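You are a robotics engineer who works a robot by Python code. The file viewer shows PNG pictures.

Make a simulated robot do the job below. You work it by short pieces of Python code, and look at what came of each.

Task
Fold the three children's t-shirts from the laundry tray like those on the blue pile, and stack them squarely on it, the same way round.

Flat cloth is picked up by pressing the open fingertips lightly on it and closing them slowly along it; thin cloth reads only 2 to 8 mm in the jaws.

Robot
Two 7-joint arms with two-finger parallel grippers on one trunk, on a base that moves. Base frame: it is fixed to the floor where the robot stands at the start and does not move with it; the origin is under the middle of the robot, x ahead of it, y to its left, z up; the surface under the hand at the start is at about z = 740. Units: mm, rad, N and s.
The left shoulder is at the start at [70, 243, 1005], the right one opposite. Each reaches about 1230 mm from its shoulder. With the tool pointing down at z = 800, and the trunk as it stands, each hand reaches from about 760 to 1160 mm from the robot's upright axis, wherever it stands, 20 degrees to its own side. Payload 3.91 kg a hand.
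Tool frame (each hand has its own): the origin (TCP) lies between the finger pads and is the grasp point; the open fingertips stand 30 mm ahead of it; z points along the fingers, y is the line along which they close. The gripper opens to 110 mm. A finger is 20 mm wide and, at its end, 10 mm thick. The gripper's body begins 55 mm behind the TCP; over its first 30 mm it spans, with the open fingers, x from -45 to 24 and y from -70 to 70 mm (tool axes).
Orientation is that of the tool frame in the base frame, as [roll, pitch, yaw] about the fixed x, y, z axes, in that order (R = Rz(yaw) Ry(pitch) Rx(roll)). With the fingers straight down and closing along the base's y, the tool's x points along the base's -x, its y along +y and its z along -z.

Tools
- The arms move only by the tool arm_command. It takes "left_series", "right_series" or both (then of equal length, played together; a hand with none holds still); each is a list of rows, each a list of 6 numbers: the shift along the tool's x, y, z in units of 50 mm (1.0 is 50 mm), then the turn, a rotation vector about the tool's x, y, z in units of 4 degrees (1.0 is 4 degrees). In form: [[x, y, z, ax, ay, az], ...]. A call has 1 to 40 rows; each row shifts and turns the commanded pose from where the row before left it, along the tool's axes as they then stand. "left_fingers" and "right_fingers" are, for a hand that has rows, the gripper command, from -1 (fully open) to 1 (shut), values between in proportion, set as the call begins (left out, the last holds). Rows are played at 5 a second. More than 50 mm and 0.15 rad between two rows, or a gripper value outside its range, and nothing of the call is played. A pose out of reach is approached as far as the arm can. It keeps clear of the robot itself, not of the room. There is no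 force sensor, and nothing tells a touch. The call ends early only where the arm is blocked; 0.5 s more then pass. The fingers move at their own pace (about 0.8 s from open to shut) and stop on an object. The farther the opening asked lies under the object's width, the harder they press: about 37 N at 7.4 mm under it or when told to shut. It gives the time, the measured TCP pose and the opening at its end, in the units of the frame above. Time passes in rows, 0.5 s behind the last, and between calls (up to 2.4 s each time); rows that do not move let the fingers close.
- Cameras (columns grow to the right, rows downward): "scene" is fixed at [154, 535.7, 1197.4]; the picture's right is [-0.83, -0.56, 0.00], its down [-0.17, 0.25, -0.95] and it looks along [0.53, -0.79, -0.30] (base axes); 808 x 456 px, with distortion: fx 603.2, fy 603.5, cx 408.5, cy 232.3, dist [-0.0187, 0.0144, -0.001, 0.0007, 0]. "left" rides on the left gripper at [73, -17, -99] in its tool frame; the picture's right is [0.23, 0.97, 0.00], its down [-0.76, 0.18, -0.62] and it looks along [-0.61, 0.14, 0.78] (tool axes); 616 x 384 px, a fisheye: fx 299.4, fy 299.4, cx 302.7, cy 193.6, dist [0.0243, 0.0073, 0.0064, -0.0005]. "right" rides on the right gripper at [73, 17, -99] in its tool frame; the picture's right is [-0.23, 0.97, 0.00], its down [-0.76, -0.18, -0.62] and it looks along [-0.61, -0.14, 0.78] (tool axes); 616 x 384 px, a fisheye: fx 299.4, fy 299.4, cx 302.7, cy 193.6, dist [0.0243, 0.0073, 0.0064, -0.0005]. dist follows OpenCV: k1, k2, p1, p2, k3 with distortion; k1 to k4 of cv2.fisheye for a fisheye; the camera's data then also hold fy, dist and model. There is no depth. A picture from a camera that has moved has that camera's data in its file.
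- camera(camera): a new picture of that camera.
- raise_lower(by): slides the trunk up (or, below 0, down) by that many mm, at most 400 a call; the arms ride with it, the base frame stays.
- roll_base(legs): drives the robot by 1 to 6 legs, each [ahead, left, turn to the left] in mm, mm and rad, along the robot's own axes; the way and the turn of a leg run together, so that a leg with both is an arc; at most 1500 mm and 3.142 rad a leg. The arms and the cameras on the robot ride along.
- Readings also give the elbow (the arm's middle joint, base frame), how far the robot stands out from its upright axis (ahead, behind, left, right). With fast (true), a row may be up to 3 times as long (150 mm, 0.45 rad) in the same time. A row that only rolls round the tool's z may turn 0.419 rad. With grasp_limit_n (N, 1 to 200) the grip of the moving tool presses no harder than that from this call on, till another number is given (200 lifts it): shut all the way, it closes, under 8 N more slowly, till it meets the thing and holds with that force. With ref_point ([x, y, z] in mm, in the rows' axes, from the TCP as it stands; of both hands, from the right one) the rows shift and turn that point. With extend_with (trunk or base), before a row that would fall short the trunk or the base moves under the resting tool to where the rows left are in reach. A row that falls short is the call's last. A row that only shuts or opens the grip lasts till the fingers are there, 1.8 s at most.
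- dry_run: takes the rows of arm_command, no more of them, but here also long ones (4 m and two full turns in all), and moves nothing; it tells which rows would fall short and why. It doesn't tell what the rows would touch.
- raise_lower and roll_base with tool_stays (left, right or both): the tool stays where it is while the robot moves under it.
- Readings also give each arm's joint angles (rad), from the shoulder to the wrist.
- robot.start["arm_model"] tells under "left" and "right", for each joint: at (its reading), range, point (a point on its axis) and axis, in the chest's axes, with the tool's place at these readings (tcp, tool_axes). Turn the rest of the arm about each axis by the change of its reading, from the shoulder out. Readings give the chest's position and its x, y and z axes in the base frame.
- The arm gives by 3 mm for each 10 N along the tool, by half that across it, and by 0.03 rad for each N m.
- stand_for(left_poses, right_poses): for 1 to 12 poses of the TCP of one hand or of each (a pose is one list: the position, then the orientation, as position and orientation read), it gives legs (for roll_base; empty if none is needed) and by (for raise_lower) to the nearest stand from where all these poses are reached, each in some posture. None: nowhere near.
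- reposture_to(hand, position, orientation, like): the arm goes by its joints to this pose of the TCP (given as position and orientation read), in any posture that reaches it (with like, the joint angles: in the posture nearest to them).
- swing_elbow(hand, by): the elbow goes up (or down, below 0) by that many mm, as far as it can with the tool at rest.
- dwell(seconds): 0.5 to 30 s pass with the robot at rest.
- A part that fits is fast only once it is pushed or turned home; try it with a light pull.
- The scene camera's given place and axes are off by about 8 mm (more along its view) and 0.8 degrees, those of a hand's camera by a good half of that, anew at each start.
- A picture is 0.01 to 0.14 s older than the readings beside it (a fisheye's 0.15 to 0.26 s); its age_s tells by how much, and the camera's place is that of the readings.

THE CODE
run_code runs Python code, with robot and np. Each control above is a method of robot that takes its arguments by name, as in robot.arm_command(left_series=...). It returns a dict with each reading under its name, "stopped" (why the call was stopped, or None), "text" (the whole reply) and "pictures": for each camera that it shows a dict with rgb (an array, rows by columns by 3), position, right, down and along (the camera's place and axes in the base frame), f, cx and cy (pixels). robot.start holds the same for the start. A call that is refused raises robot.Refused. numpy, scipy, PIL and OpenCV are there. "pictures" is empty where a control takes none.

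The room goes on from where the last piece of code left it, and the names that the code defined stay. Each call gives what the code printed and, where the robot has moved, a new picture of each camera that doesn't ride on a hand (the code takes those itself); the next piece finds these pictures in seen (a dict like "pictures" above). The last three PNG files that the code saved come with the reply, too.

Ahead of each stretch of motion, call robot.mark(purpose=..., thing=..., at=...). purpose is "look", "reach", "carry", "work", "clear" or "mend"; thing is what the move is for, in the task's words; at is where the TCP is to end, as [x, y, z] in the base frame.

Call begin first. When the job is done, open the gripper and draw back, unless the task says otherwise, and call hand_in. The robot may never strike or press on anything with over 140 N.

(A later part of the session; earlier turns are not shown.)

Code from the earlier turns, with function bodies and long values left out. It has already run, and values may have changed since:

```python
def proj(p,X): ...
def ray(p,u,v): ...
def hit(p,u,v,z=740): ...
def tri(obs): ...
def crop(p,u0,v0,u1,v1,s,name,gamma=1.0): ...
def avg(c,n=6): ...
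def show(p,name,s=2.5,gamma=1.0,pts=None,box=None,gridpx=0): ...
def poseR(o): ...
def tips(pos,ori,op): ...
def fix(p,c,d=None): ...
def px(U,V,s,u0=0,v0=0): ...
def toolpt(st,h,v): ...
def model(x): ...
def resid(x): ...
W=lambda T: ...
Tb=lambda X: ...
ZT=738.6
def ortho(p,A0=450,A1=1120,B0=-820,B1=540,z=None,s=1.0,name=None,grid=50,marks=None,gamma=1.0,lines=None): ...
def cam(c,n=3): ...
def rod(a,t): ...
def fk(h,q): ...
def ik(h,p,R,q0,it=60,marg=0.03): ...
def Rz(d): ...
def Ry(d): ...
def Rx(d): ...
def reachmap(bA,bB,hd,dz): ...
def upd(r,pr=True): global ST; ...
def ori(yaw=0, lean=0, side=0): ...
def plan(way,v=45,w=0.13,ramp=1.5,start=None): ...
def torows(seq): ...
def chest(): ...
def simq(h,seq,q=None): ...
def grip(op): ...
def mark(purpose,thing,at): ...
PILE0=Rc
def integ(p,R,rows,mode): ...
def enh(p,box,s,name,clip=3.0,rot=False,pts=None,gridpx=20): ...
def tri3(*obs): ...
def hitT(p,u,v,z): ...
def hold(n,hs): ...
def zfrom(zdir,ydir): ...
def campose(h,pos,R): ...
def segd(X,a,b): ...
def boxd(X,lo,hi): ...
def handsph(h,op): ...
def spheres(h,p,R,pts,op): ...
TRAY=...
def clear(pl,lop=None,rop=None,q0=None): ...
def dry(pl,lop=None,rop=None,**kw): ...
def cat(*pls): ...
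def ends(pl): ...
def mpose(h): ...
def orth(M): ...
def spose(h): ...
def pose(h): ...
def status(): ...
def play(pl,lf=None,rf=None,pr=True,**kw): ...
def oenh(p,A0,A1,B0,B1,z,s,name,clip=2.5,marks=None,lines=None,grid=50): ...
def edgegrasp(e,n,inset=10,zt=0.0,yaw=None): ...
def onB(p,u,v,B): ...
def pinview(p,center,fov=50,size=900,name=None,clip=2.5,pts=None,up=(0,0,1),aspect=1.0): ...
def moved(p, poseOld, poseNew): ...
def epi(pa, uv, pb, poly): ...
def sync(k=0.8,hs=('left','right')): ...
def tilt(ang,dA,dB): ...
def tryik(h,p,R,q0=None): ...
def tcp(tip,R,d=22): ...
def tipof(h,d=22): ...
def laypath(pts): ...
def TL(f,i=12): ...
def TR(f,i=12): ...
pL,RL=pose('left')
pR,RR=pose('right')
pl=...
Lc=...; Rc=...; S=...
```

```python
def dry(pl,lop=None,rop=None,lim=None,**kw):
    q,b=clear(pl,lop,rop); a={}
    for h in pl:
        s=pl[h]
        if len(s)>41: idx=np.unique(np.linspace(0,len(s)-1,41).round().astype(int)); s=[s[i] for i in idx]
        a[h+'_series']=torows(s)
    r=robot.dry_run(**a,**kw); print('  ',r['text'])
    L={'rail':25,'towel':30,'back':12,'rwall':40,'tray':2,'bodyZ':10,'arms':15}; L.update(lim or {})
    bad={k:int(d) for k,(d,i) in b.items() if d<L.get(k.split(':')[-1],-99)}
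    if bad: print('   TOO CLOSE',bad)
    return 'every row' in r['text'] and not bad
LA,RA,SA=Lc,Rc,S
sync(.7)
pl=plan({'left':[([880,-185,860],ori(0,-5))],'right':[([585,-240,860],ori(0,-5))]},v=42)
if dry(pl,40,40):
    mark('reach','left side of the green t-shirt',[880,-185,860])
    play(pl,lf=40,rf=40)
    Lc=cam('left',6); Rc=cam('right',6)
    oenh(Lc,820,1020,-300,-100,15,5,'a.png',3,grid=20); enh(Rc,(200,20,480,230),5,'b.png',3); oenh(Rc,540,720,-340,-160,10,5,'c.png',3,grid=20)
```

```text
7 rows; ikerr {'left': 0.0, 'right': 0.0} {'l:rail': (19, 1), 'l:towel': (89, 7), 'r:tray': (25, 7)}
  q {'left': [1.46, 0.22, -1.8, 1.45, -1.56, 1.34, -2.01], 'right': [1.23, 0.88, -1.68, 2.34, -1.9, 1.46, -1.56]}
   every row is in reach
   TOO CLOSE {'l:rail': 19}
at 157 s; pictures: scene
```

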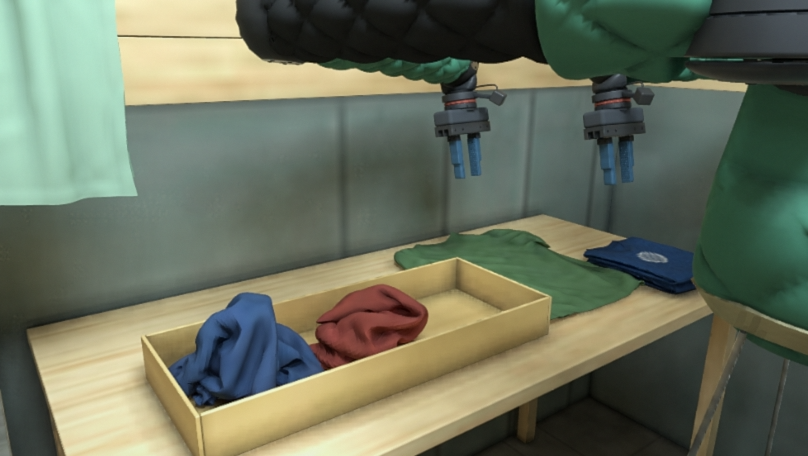

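```python
mark('reach','left side of the green t-shirt',[880,-185,860])
upd(robot.swing_elbow(hand='left',by=-120))
if dry(pl,40,40):
    play(pl,lf=40,rf=40)
    Lc=cam('left',6); Rc=cam('right',6)
    oenh(Lc,820,1020,-300,-100,15,5,'a.png',3,grid=20); enh(Rc,(200,20,480,230),5,'b.png',3); oenh(Rc,540,720,-340,-160,10,5,'c.png',3,grid=20)
```

```text
t 158.7 stopped None
  left [ 849.  -250.1  985.8] dev [0.  0.1 0.6] [0.1 0.  0.2] open 35.8 elbow [ 664.  205. 1126.] q [ 1.33  0.16 -1.38  1.49 -1.63  1.75 -1.82]
  right [ 608.4 -400.9  998.4] dev [ 0.8 -0.  -0.2] [ 0. -0. -0.] open 36.4 elbow [ 437. -856. 1216.] q [ 1.4   1.26 -1.53  2.38 -1.46  1.59 -1.84]
7 rows; ikerr {'left': 0.0, 'right': 0.0} {'l:rail': (85, 1), 'l:towel': (97, 7), 'r:tray': (25, 7)}
  q {'left': [1.24, 0.24, -1.48, 1.45, -1.81, 1.58, -2.04], 'right': [1.23, 0.88, -1.68, 2.34, -1.9, 1.47, -1.56]}
   every row is in reach
t 161.3 stopped None
  left [ 882.9 -182.7  861.8] dev [2.9 2.3 1.8] [0.1 0.1 0.1] open 39.5 elbow [ 640.  251. 1085.] q [ 1.25  0.25 -1.49  1.47 -1.81  1.57 -2.02]
  right [ 587.1 -240.1  858.5] dev [ 2.1 -0.1 -1.5] [-0.1 -0.2 -0. ] open 40.3 elbow [ 574. -734. 1125.] q [ 1.23  0.88 -1.68  2.35 -1.92  1.47 -1.55]
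at 161 s; pictures: scene, a.png, b.png, c.png
```

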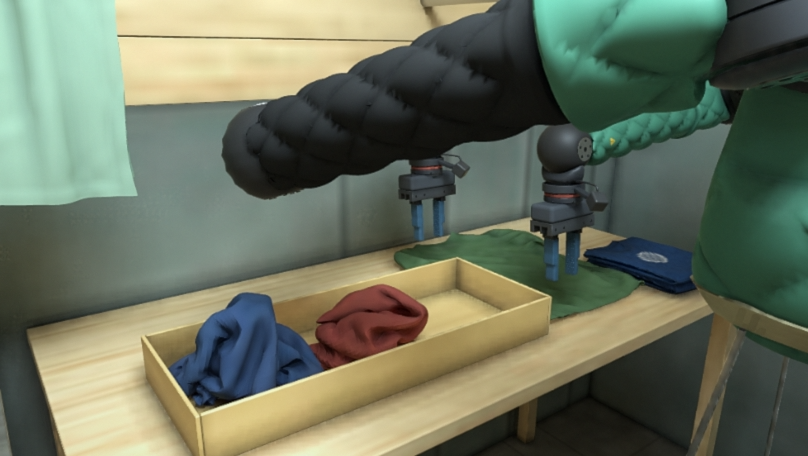

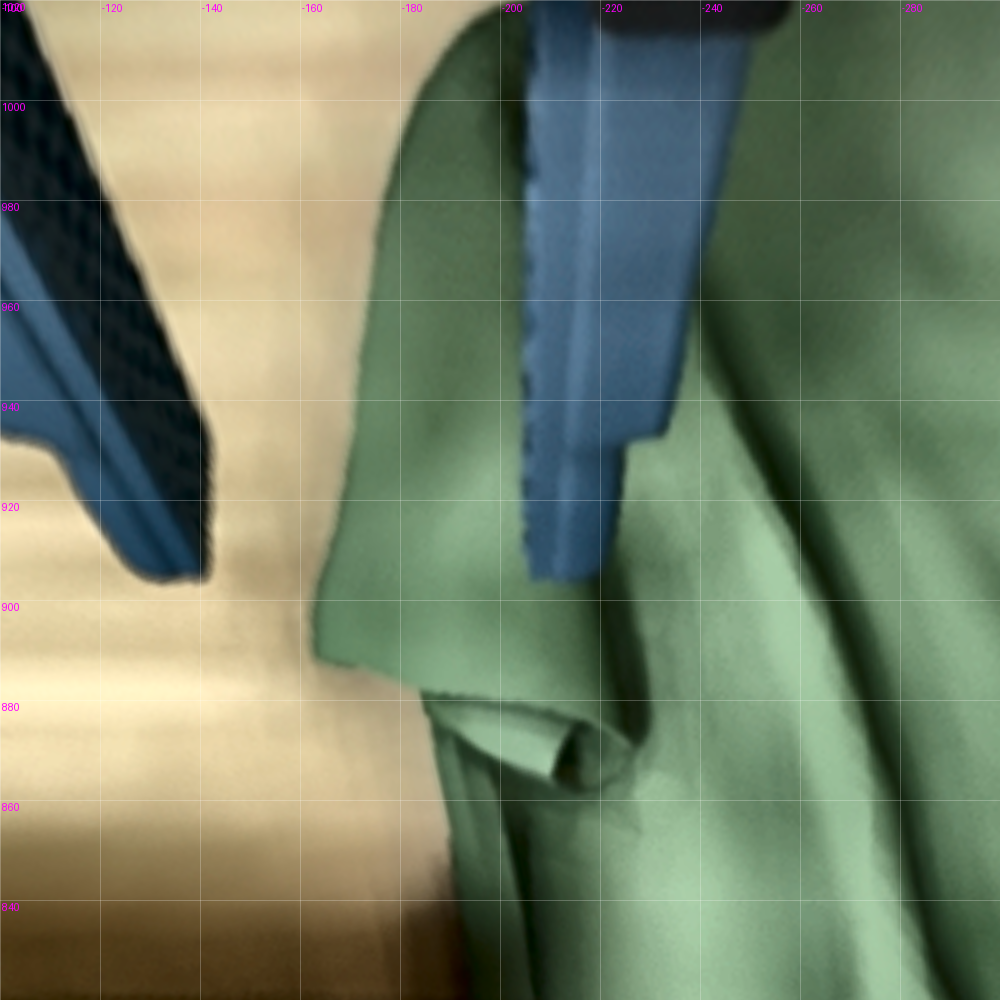

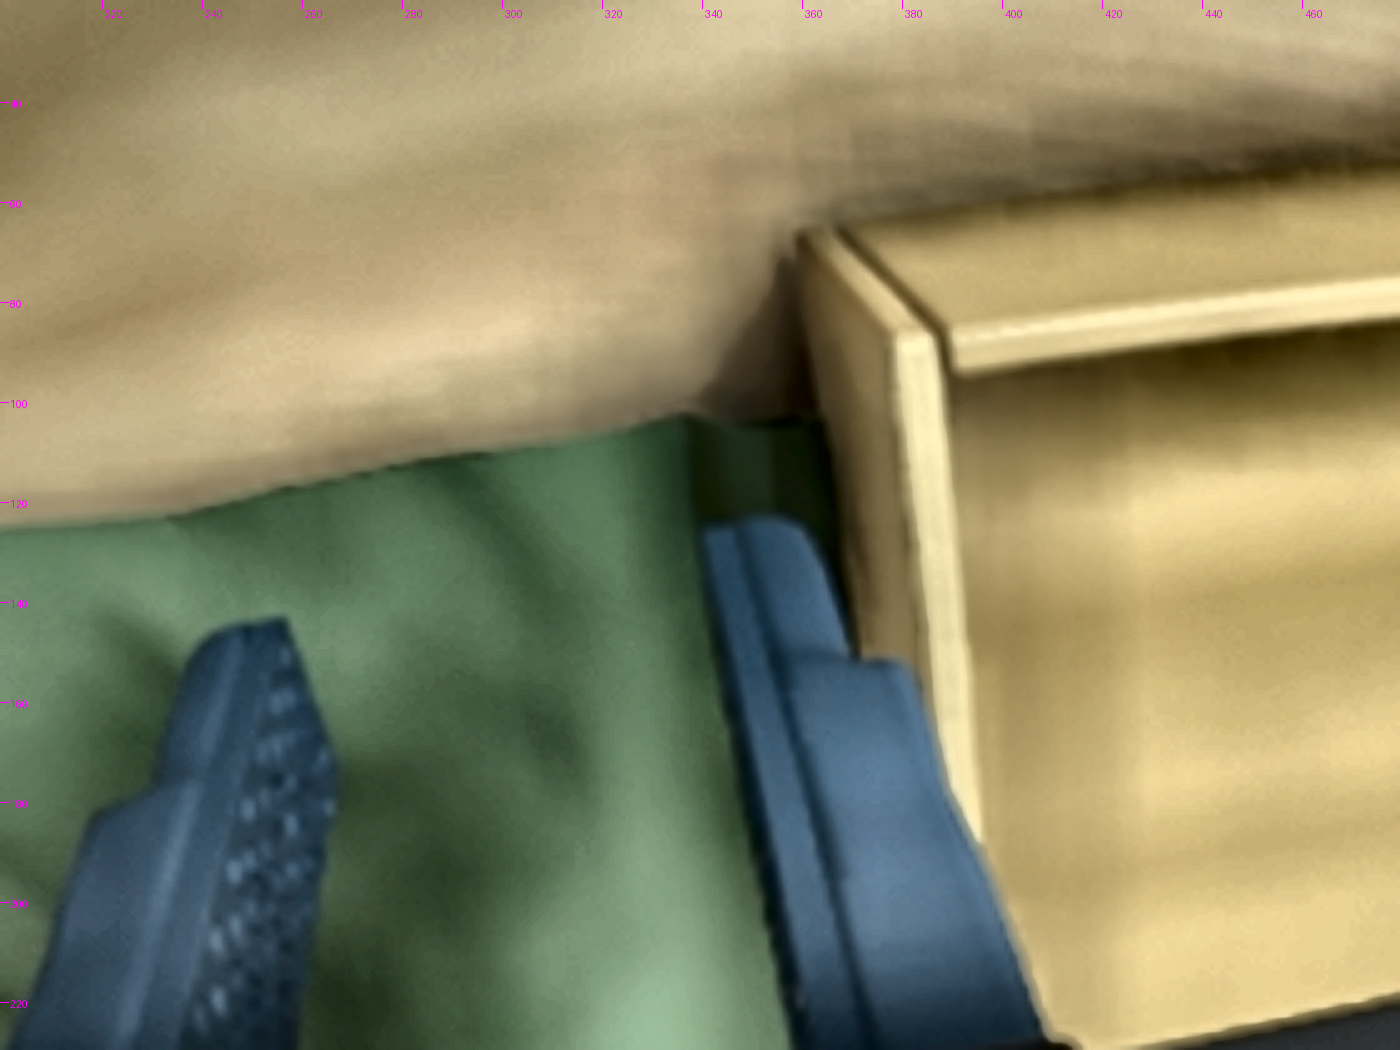

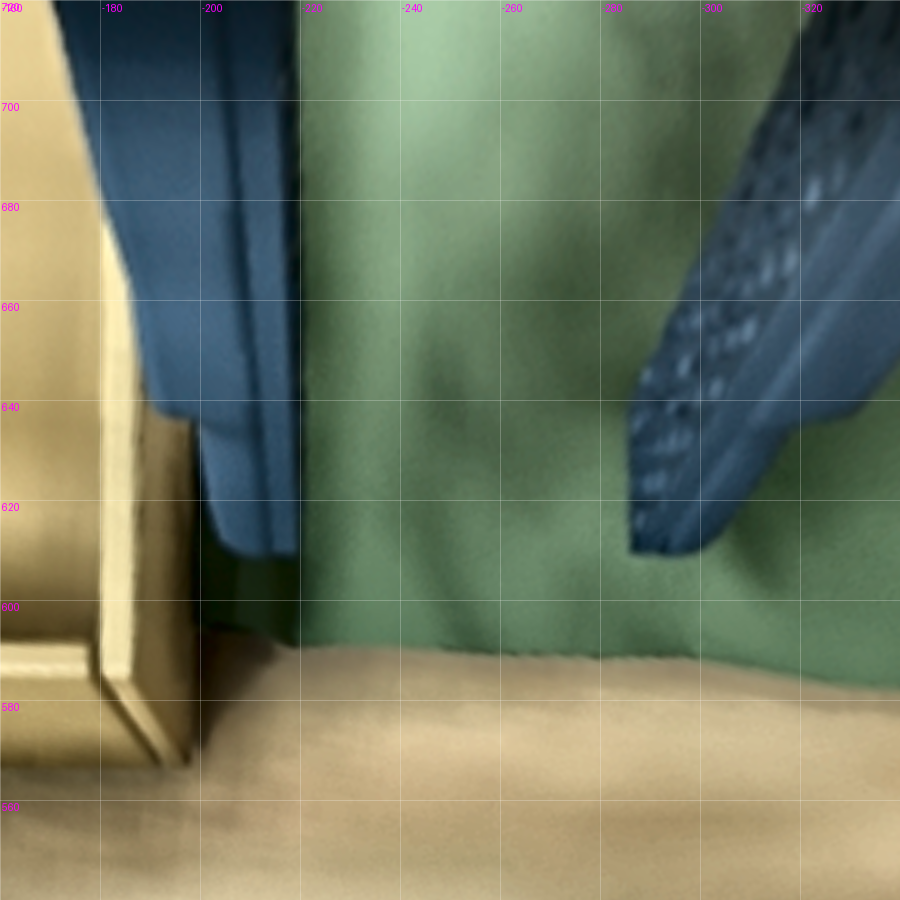

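```python
def ost(pa,za,a,pb,zb,b):
    return tri3((pa,*proj(pa,W([a[0],a[1],ZT+za]))),(pb,*proj(pb,W([b[0],b[1],ZT+zb]))))
oenh(LA,820,1020,-300,-100,15,5,'a.png',3,grid=20); oenh(RA,540,720,-340,-160,10,5,'b.png',3,grid=20)
```

```text
at 161 s; pictures: a.png, b.png
```

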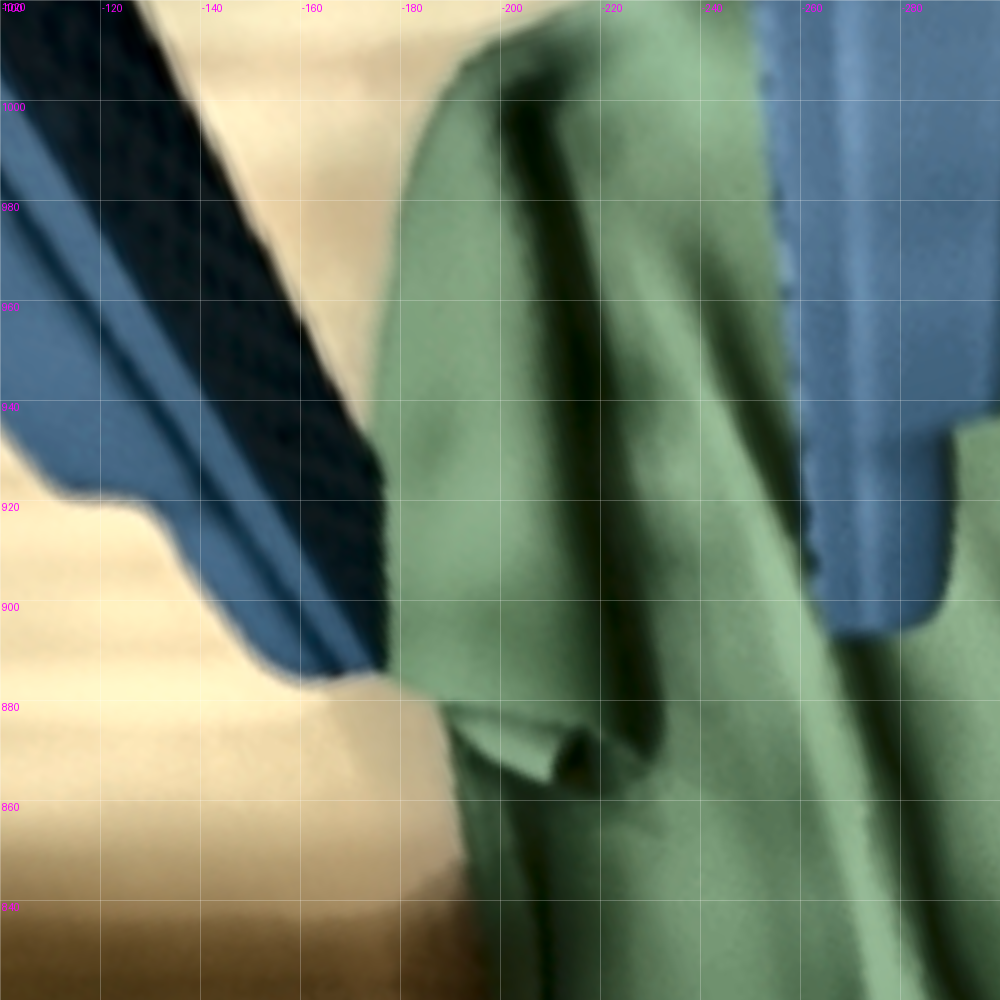

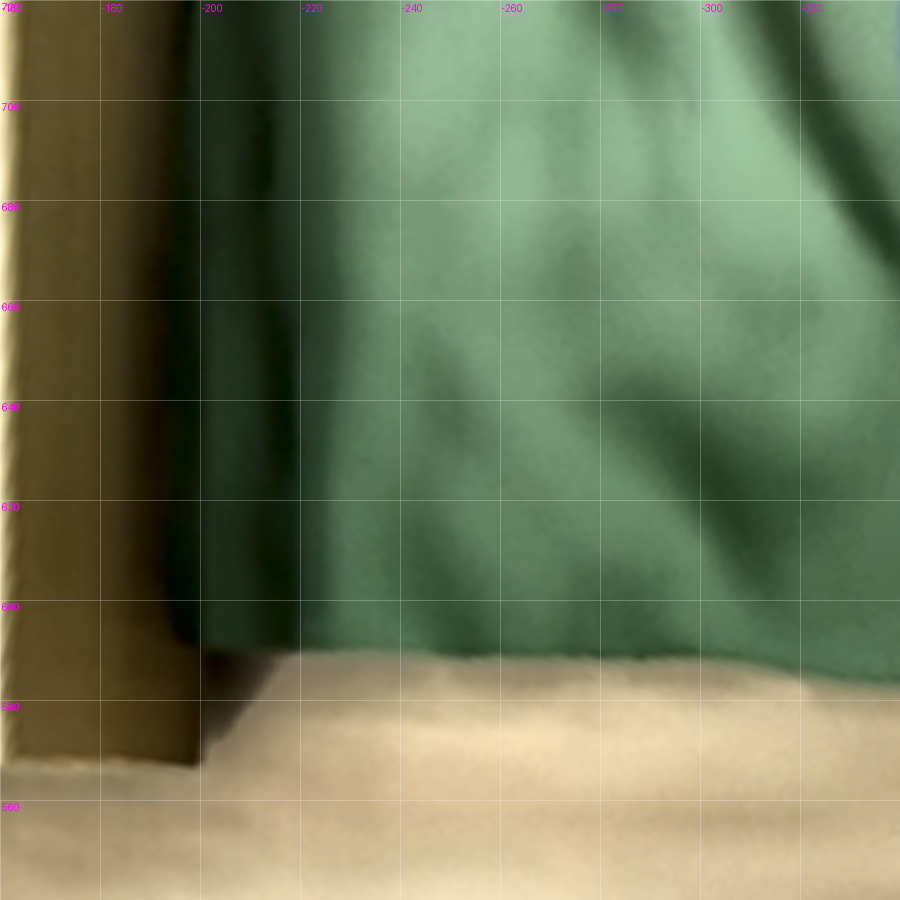

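```python
import inspect
status()
Lc=cam('left',3); Rc=cam('right',3); Sc=cam('scene',3)
show(Lc,'l.png',2,1.0); show(Rc,'r.png',2,1.0); show(Sc,'s.png',1.5,1.0)
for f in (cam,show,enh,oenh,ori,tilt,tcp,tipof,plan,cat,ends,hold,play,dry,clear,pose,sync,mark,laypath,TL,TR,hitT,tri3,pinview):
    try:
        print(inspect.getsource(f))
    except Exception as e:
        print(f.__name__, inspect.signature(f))
```

```text
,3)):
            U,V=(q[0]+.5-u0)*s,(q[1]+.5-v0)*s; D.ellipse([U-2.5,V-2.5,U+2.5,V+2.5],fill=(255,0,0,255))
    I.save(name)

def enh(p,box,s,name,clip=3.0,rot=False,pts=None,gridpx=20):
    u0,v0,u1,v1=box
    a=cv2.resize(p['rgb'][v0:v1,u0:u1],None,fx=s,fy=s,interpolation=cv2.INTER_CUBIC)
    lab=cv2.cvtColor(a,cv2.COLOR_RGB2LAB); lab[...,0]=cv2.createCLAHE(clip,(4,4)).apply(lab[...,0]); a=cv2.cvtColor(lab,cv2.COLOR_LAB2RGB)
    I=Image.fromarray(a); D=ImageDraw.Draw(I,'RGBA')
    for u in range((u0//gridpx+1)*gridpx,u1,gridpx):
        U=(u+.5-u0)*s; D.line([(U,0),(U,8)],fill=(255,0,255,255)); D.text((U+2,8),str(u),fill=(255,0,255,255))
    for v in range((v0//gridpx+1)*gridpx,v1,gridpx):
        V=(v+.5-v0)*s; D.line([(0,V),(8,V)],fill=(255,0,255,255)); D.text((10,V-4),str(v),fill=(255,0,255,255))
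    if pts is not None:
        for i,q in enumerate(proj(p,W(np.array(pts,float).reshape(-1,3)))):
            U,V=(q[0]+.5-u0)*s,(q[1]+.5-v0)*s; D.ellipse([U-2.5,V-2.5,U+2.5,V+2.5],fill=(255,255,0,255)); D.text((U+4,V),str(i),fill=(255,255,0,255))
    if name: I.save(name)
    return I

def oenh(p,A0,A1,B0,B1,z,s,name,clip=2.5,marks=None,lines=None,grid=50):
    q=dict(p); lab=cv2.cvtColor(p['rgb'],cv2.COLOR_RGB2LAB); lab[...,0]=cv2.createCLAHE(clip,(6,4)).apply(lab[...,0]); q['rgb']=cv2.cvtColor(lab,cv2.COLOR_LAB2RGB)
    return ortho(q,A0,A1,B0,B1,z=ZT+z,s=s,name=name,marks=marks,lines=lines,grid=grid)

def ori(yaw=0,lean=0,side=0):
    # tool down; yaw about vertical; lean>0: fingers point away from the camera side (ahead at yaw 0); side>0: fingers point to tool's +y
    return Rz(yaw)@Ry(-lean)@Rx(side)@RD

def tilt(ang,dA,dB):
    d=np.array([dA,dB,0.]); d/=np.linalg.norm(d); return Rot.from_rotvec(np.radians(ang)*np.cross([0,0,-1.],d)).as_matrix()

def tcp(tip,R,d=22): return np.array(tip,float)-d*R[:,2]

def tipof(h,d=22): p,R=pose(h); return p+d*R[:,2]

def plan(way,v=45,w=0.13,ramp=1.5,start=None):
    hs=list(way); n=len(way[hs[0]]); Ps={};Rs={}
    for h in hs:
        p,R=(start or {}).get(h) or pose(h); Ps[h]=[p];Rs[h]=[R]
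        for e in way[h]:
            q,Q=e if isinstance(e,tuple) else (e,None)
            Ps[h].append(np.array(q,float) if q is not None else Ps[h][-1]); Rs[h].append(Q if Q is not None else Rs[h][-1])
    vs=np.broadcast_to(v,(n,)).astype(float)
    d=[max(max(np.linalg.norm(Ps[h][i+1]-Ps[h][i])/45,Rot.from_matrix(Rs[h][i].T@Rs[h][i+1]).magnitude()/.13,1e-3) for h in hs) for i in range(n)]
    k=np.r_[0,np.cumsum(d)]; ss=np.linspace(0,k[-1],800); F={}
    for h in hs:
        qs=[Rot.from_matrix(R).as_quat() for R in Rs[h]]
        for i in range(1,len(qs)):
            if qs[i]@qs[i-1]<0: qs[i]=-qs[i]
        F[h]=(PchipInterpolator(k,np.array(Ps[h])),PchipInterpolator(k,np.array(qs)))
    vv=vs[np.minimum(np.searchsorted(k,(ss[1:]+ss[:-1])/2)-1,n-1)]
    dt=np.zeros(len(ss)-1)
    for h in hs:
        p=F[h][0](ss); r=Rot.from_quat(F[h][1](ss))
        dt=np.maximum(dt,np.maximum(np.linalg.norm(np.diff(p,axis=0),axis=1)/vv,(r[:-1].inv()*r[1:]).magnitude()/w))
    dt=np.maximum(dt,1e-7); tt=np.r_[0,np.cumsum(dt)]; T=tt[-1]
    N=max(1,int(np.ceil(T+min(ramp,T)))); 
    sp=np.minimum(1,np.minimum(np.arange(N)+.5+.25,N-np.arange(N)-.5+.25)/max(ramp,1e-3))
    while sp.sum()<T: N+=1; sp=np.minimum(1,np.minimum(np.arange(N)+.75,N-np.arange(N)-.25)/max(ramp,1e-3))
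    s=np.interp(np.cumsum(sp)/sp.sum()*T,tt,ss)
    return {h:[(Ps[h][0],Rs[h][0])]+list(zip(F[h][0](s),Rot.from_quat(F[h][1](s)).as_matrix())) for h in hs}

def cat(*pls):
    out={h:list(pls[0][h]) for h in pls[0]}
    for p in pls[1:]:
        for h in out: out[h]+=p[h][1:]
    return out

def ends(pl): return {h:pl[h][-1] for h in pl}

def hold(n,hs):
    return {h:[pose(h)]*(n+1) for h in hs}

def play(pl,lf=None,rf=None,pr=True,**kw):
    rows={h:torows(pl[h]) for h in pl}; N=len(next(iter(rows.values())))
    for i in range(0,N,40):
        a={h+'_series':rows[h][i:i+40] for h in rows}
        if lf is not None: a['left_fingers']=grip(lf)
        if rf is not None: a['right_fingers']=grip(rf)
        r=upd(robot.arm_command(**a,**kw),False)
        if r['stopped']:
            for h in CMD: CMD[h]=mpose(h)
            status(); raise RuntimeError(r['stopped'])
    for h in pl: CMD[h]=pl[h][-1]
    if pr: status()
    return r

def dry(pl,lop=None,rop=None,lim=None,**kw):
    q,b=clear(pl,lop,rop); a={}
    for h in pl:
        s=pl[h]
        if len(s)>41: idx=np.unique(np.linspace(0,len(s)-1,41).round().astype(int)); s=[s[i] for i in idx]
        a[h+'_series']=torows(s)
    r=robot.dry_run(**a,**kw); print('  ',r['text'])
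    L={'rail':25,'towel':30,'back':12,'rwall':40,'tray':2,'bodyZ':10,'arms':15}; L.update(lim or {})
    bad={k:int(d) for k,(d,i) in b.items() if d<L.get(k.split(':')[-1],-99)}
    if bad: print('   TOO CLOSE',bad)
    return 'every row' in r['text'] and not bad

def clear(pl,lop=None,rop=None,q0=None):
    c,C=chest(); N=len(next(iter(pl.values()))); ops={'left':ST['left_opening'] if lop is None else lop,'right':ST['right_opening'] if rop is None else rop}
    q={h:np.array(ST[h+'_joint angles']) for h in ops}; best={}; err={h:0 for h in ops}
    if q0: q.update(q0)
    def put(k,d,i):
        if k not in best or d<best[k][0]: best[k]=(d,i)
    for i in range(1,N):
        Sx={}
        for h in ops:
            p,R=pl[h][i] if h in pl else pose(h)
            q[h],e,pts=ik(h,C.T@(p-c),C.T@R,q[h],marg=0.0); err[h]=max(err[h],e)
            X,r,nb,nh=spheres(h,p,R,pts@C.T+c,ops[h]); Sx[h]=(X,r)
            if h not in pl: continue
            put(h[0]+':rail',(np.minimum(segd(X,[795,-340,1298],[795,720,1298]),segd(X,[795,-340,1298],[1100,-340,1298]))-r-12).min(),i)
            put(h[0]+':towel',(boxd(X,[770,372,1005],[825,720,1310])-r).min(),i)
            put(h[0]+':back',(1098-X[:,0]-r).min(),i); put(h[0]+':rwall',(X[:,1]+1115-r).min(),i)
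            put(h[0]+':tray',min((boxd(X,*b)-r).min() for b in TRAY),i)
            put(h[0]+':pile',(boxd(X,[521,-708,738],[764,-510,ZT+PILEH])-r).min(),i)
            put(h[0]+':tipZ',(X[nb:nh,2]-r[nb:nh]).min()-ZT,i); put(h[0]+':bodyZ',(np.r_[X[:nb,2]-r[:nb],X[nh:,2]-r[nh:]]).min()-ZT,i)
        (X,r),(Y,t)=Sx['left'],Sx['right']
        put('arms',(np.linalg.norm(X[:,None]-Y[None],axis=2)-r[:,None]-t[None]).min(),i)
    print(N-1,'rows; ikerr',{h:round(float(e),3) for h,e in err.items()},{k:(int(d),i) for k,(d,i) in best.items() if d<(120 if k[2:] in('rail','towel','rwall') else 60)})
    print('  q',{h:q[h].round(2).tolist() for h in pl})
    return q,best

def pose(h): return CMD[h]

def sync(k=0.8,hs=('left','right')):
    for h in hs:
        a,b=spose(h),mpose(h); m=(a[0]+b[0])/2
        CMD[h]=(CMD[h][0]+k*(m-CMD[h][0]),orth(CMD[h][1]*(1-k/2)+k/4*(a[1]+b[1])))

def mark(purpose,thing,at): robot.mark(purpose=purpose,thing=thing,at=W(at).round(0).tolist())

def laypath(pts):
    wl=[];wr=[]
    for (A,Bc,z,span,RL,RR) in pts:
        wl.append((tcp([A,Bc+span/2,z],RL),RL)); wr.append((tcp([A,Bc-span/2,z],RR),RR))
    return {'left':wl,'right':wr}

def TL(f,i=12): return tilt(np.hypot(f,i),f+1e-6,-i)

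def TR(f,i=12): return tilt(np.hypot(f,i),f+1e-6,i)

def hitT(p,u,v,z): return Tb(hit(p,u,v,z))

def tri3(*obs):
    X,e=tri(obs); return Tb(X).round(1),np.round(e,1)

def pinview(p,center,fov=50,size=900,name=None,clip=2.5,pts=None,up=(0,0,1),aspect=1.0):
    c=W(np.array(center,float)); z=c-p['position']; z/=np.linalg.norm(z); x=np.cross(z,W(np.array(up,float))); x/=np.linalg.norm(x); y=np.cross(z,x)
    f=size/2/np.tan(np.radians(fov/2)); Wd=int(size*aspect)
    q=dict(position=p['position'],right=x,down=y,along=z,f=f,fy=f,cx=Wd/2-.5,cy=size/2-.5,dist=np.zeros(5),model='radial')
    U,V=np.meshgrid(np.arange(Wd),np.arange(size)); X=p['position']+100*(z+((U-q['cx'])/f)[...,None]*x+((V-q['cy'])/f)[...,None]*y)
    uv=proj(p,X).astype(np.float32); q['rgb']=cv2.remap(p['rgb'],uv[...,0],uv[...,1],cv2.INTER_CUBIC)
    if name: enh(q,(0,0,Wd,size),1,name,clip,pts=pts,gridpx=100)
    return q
at 161 s; pictures: l.png, r.png, s.png
```

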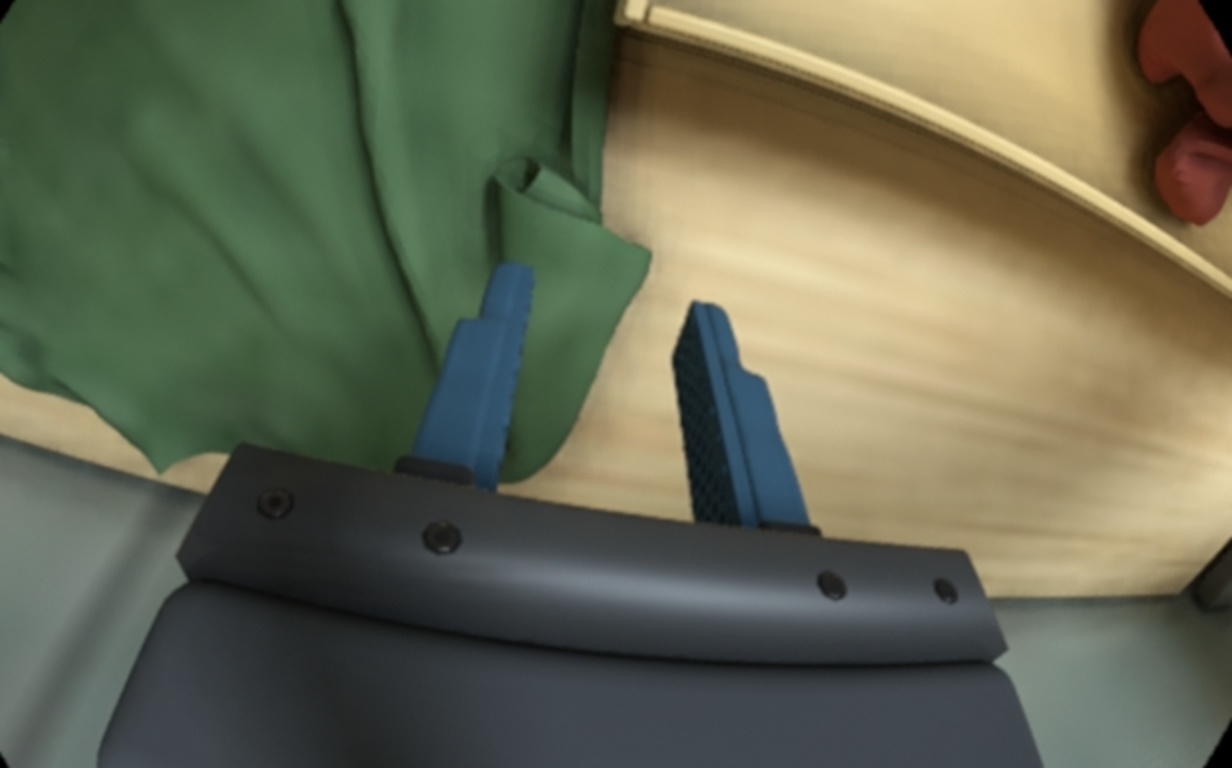

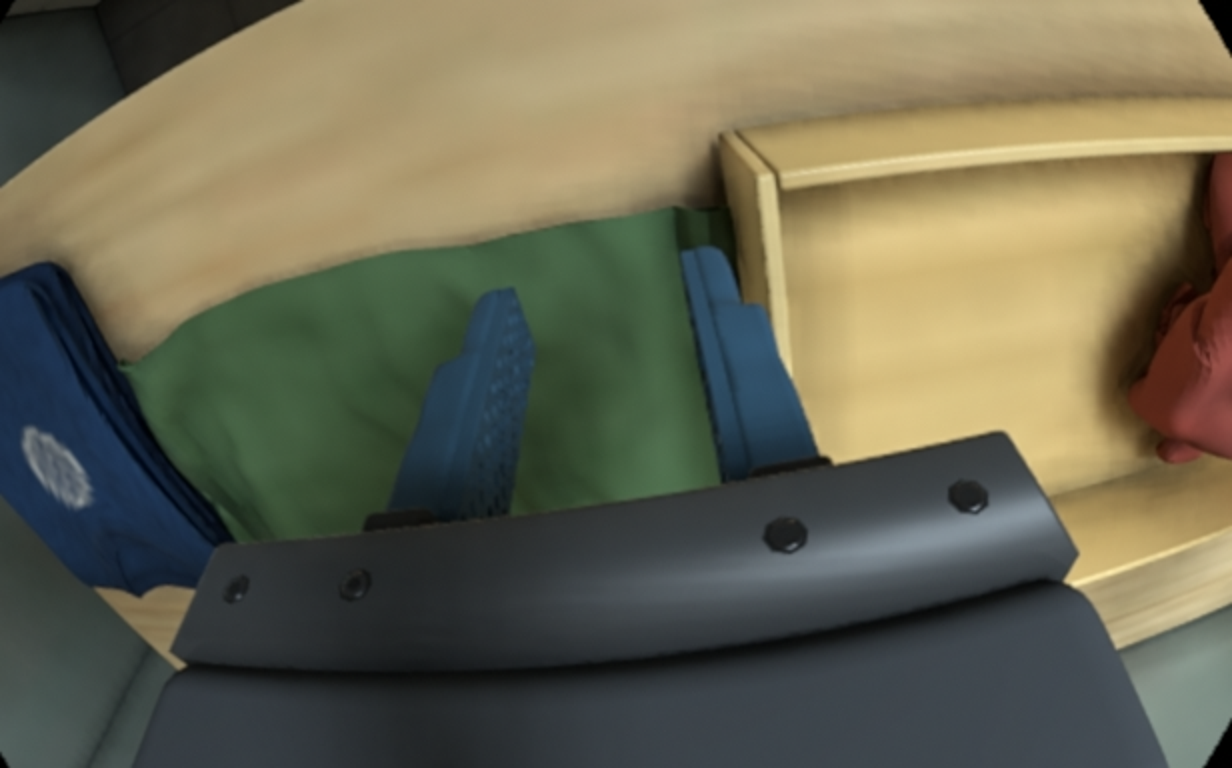

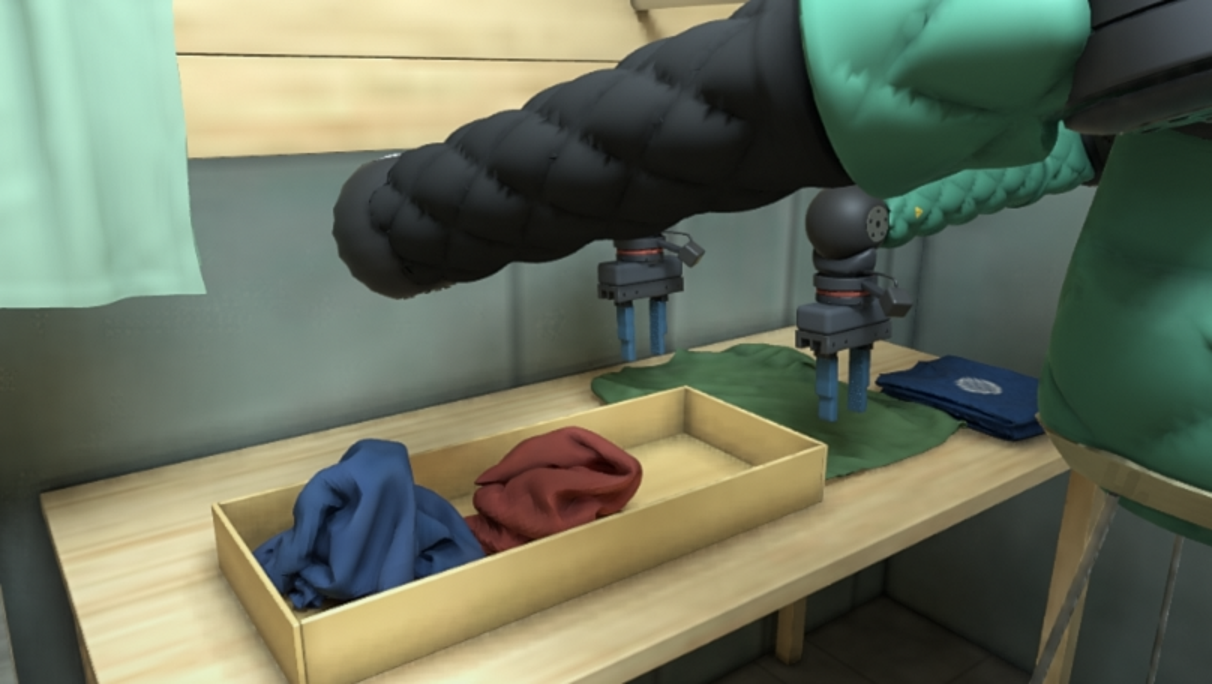

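```python
print(TRAY)
oenh(LA,480,1100,-760,-100,3,1.4,'a.png')
oenh(RA,480,1100,-760,-100,3,1.4,'b.png')
oenh(PILE0,480,820,-780,-440,33,2.6,'c.png')
status()
```

```text
[([571, -198, 738], [806, -192, 809]), ([571, 381, 738], [806, 387, 809]), ([571, -198, 738], [577, 387, 809]), ([800, -198, 738], [806, 387, 809])]
t 161.3 stopped None
  left [ 882.9 -182.7  861.8] dev [2.9 2.3 1.8] [0.1 0.1 0.1] open 39.5 elbow [ 640.  251. 1085.] q [ 1.25  0.25 -1.49  1.47 -1.81  1.57 -2.02]
  right [ 587.1 -240.1  858.5] dev [ 2.1 -0.1 -1.5] [-0.1 -0.2 -0. ] open 40.3 elbow [ 574. -734. 1125.] q [ 1.23  0.88 -1.68  2.35 -1.92  1.47 -1.55]
at 161 s; pictures: a.png, b.png, c.png
```

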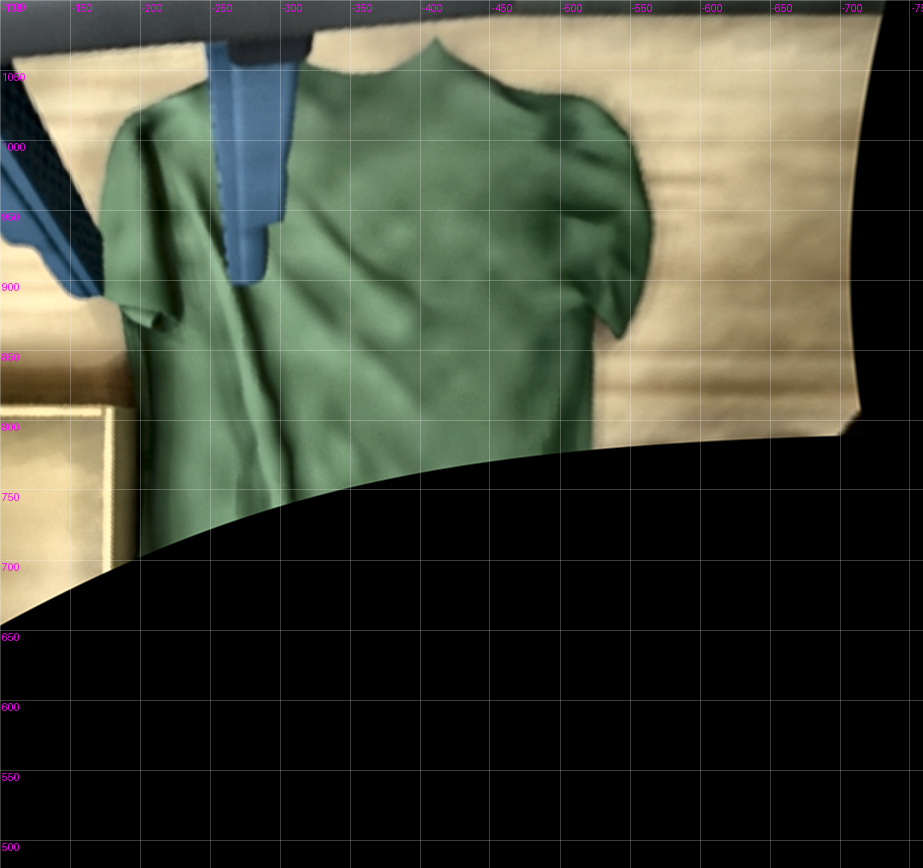

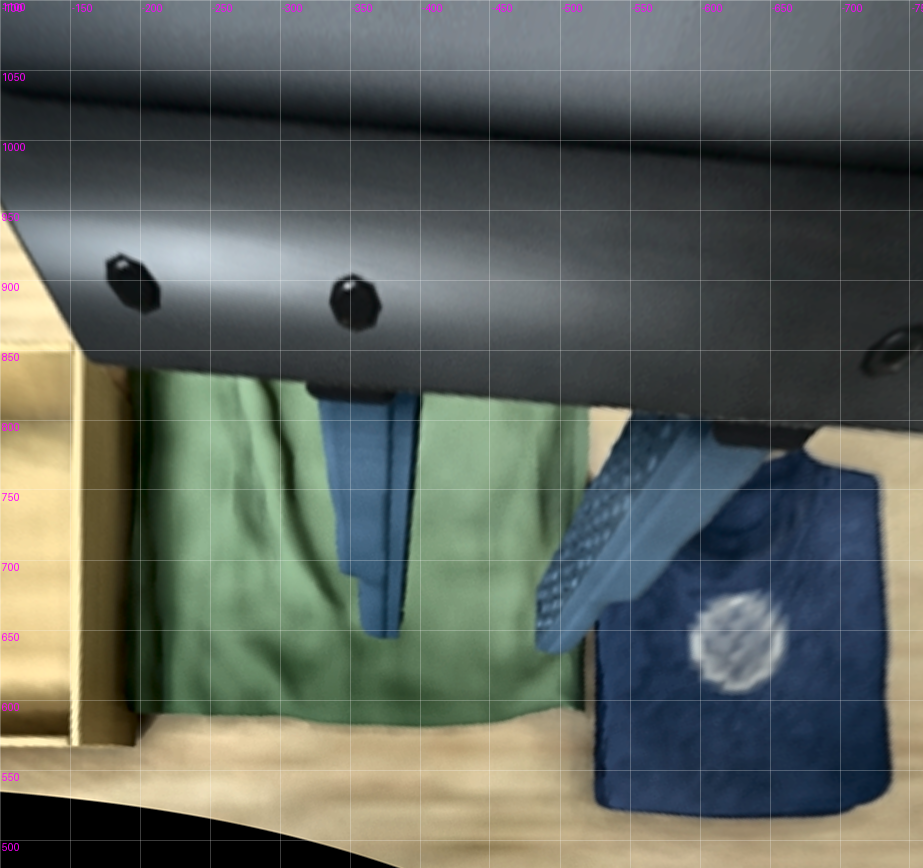

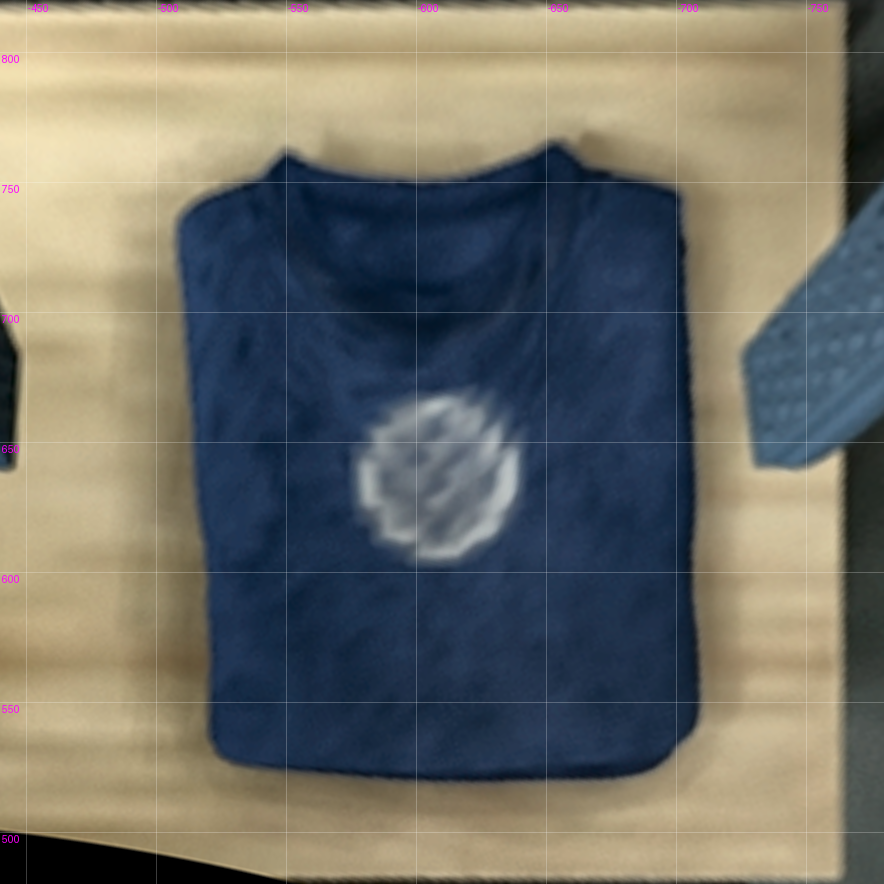

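```python
Rc=cam('right',8)
enh(Rc,(315,80,395,150),12,'a.png',3.0,gridpx=10)
pinview(RA,(640,-205,745),fov=35,size=800,name='b.png',clip=3)
enh(Lc,(225,0,345,160),6,'c.png',3.0,gridpx=10)
print(Tb(Rc['position']),Tb(RA['position']),Tb(Lc['position']),Tb(LA['position']))
```

```text
[ 524.287 -222.744  963.209] [ 562.677 -378.495 1111.154] [ 812.125 -200.638  971.173] [ 794.485 -271.984 1099.955]
at 161 s; pictures: a.png, b.png, c.png
```

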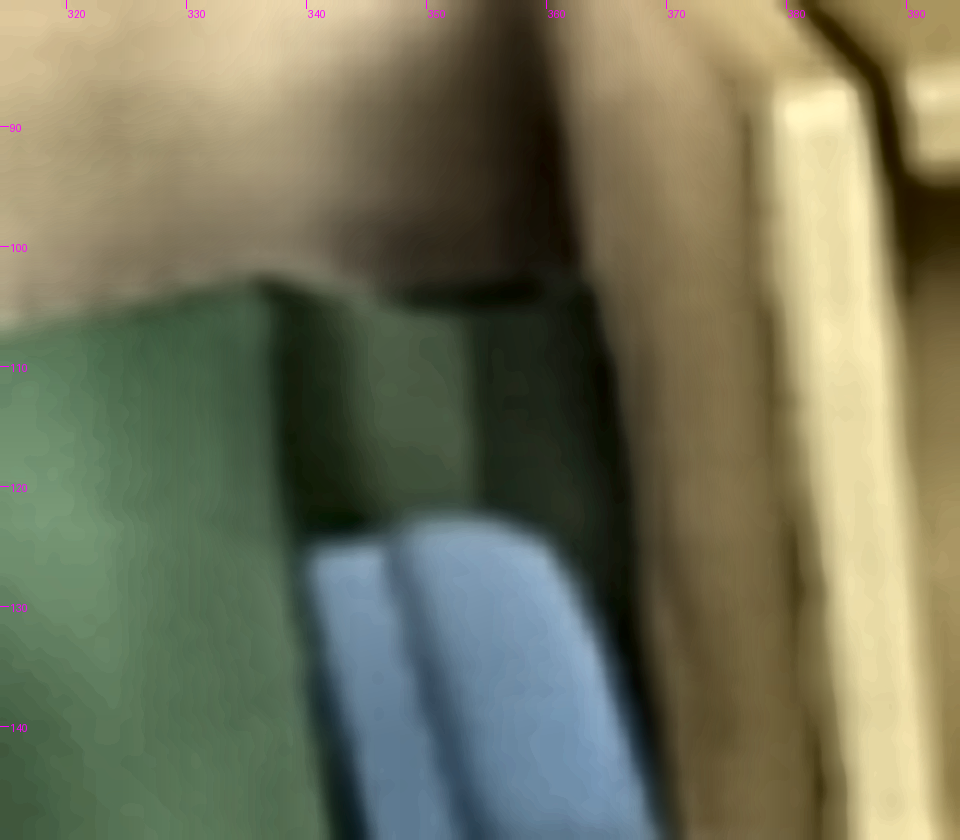

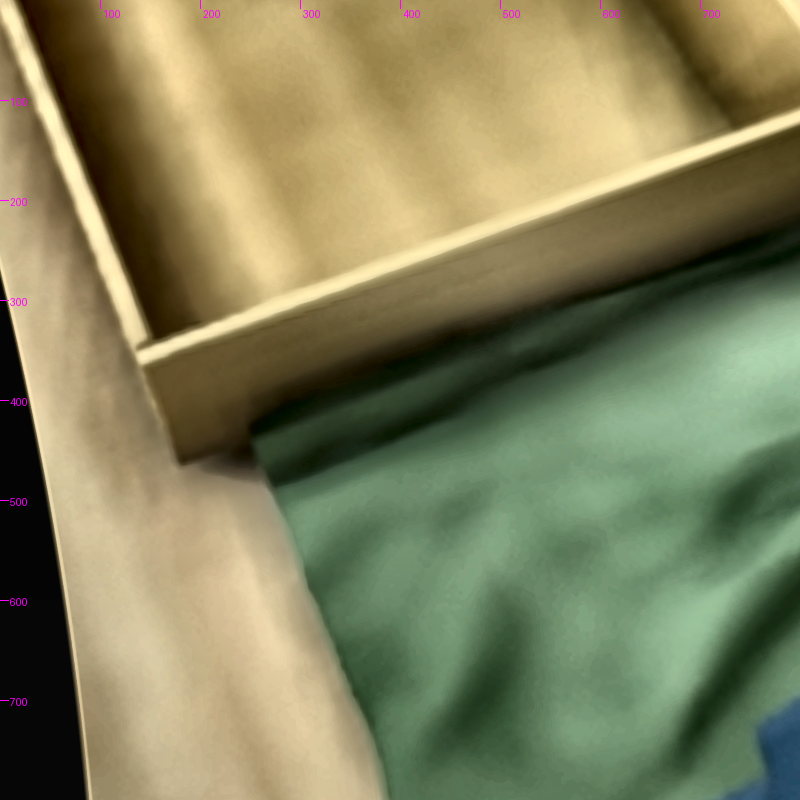

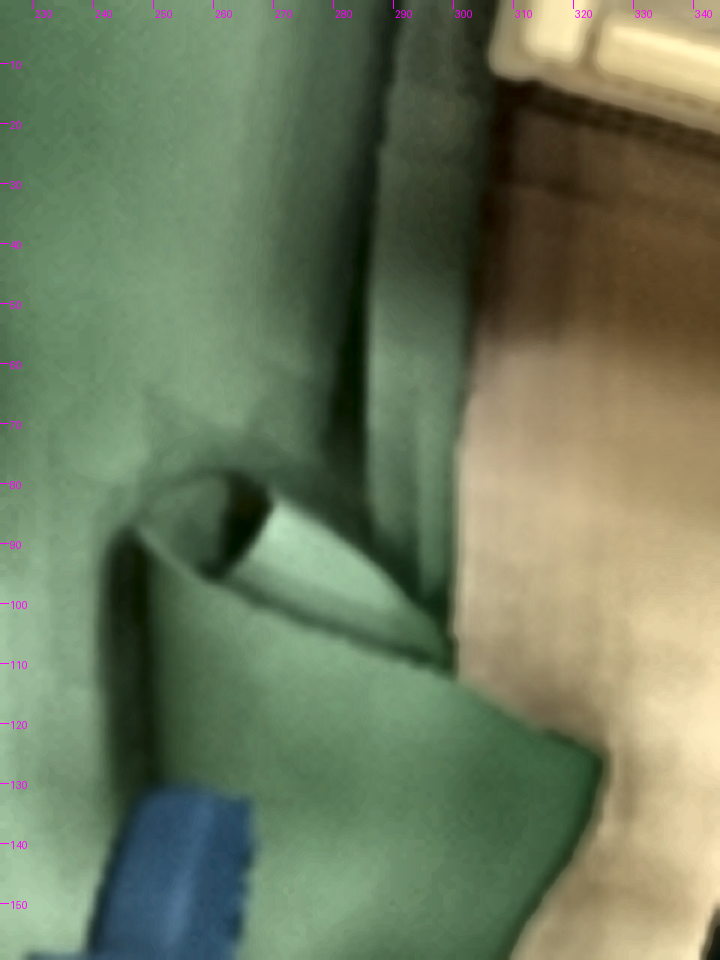

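```python
print('foot',hitT(Rc,363.5,103,ZT+1),hitT(Rc,360.5,85,ZT),'rim',hitT(Rc,379,95,809),hitT(Rc,388,95,809),'arch',hitT(Rc,337,102.5,ZT+2),hitT(Rc,353.5,105,ZT+10))
print('tip',[hitT(Lc,325,126,ZT+z).round(0) for z in(5,15,25)],'edge',hitT(Lc,318,141,ZT+15).round(0),hitT(Lc,309,159,ZT+15).round(0),'body',hitT(Lc,300,105,ZT+3).round(0))
TA=lambda ang,fw=0: tilt(np.hypot(ang,fw)+1e-9,fw+1e-9,ang)@ori(0)   # ang>0: fingers point left
RL0=TA(-50); RR0=TA(10)
tL0=np.array([901,-185,757.]); tR0=np.array([602,-220,ZT+2.5])
T30=lambda tip,R: (tcp(tip,R,30),R)
way={'left':[T30([901,-128,790],TA(-42)),T30([901,-145,760],RL0),T30(tL0,RL0)],'right':[T30([598,-226,800],TA(6)),T30([602,-221,765],RR0),T30(tR0,RR0)]}
p1=plan(way,v=[40,25,20]); print(dry(p1,30,20))
for ang,fw in((0,15),(15,20),(25,25),(30,35)):
    w2={'left':[T30([905,-200,800],TA(-40,5)),T30([935,-280,830],TA(-15,12)),T30([960,-370,800],TA(ang*.6,fw*.8)),T30([968,-410,755],TA(ang,fw))],
        'right':[T30([601,-226,760],TA(12)),T30([600,-255,775],TA(22)),T30([600,-285,765],TA(35)),T30([600,-298,750],TA(42))]}
    p2=plan(w2,v=30,start=ends(p1)); print(ang,fw,dry(cat(p1,p2),3,3))
```

```text
foot [ 597.656 -197.914  739.6  ] [ 583.296 -197.876  738.6  ] rim [ 571.936 -196.723  809.   ] [ 572.752 -191.869  809.   ] arch [ 593.054 -218.063  740.6  ] [ 594.864 -206.532  748.6  ]
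tip [array([ 892., -161.,  744.]), array([ 889., -163.,  754.]), array([ 885., -165.,  764.])] edge [ 902. -165.  754.] [ 919. -168.  754.] body [ 880. -185.  742.]
11 rows; ikerr {'left': 0.001, 'right': 0.001} {'l:towel': (73, 2), 'l:tray': (26, 11), 'l:tipZ': (1, 11), 'l:bodyZ': (23, 11), 'r:tray': (0, 11), 'r:tipZ': (0, 11)}
  q {'left': [0.88, 0.39, -1.17, 1.41, -1.5, 0.97, -2.58], 'right': [1.09, 0.89, -1.72, 2.25, -2.14, 1.2, -1.61]}
   every row is in reach
   TOO CLOSE {'r:tray': 0}
False
24 rows; ikerr {'left': 0.001, 'right': 0.001} {'l:towel': (73, 2), 'l:tray': (26, 11), 'l:tipZ': (11, 11), 'l:bodyZ': (23, 11), 'r:tray': (7, 11), 'r:tipZ': (1, 11), 'r:bodyZ': (31, 24)}
  q {'left': [1.21, -0.21, -1.6, 0.92, -2.13, 1.28, -2.02], 'right': [0.98, 1.24, -1.69, 2.21, -1.68, 0.52, -2.29]}
   every row is in reach
0 15 True
24 rows; ikerr {'left': 0.001, 'right': 0.001} {'l:towel': (73, 2), 'l:tray': (26, 11), 'l:tipZ': (11, 11), 'l:bodyZ': (23, 11), 'r:tray': (7, 11), 'r:tipZ': (1, 11), 'r:bodyZ': (31, 24)}
  q {'left': [1.24, -0.33, -1.71, 0.8, -2.22, 1.42, -1.97], 'right': [0.98, 1.24, -1.69, 2.21, -1.68, 0.52, -2.29]}
   every row is in reach
15 20 True
25 rows; ikerr {'left': 0.001, 'right': 0.001} {'l:towel': (73, 2), 'l:tray': (26, 11), 'l:tipZ': (10, 25), 'l:bodyZ': (23, 11), 'r:tray': (7, 11), 'r:tipZ': (1, 11), 'r:bodyZ': (31, 25)}
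  q {'left': [1.19, -0.4, -1.7, 0.71, -2.42, 1.53, -1.98], 'right': [0.98, 1.24, -1.69, 2.21, -1.68, 0.52, -2.29]}
   every row is in reach
25 25 True
25 rows; ikerr {'left': 0.001, 'right': 0.001} {'l:towel': (73, 2), 'l:tray': (26, 11), 'l:pile': (48, 25), 'l:tipZ': (9, 25), 'l:bodyZ': (23, 11), 'r:tray': (7, 11), 'r:tipZ': (1, 11), 'r:bodyZ': (31, 25)}
  q {'left': [1.09, -0.4, -1.6, 0.74, -2.76, 1.59, -1.96], 'right': [0.98, 1.24, -1.69, 2.21, -1.68, 0.52, -2.29]}
   every row is in reach
30 35 True
at 161 s; pictures: scene
```

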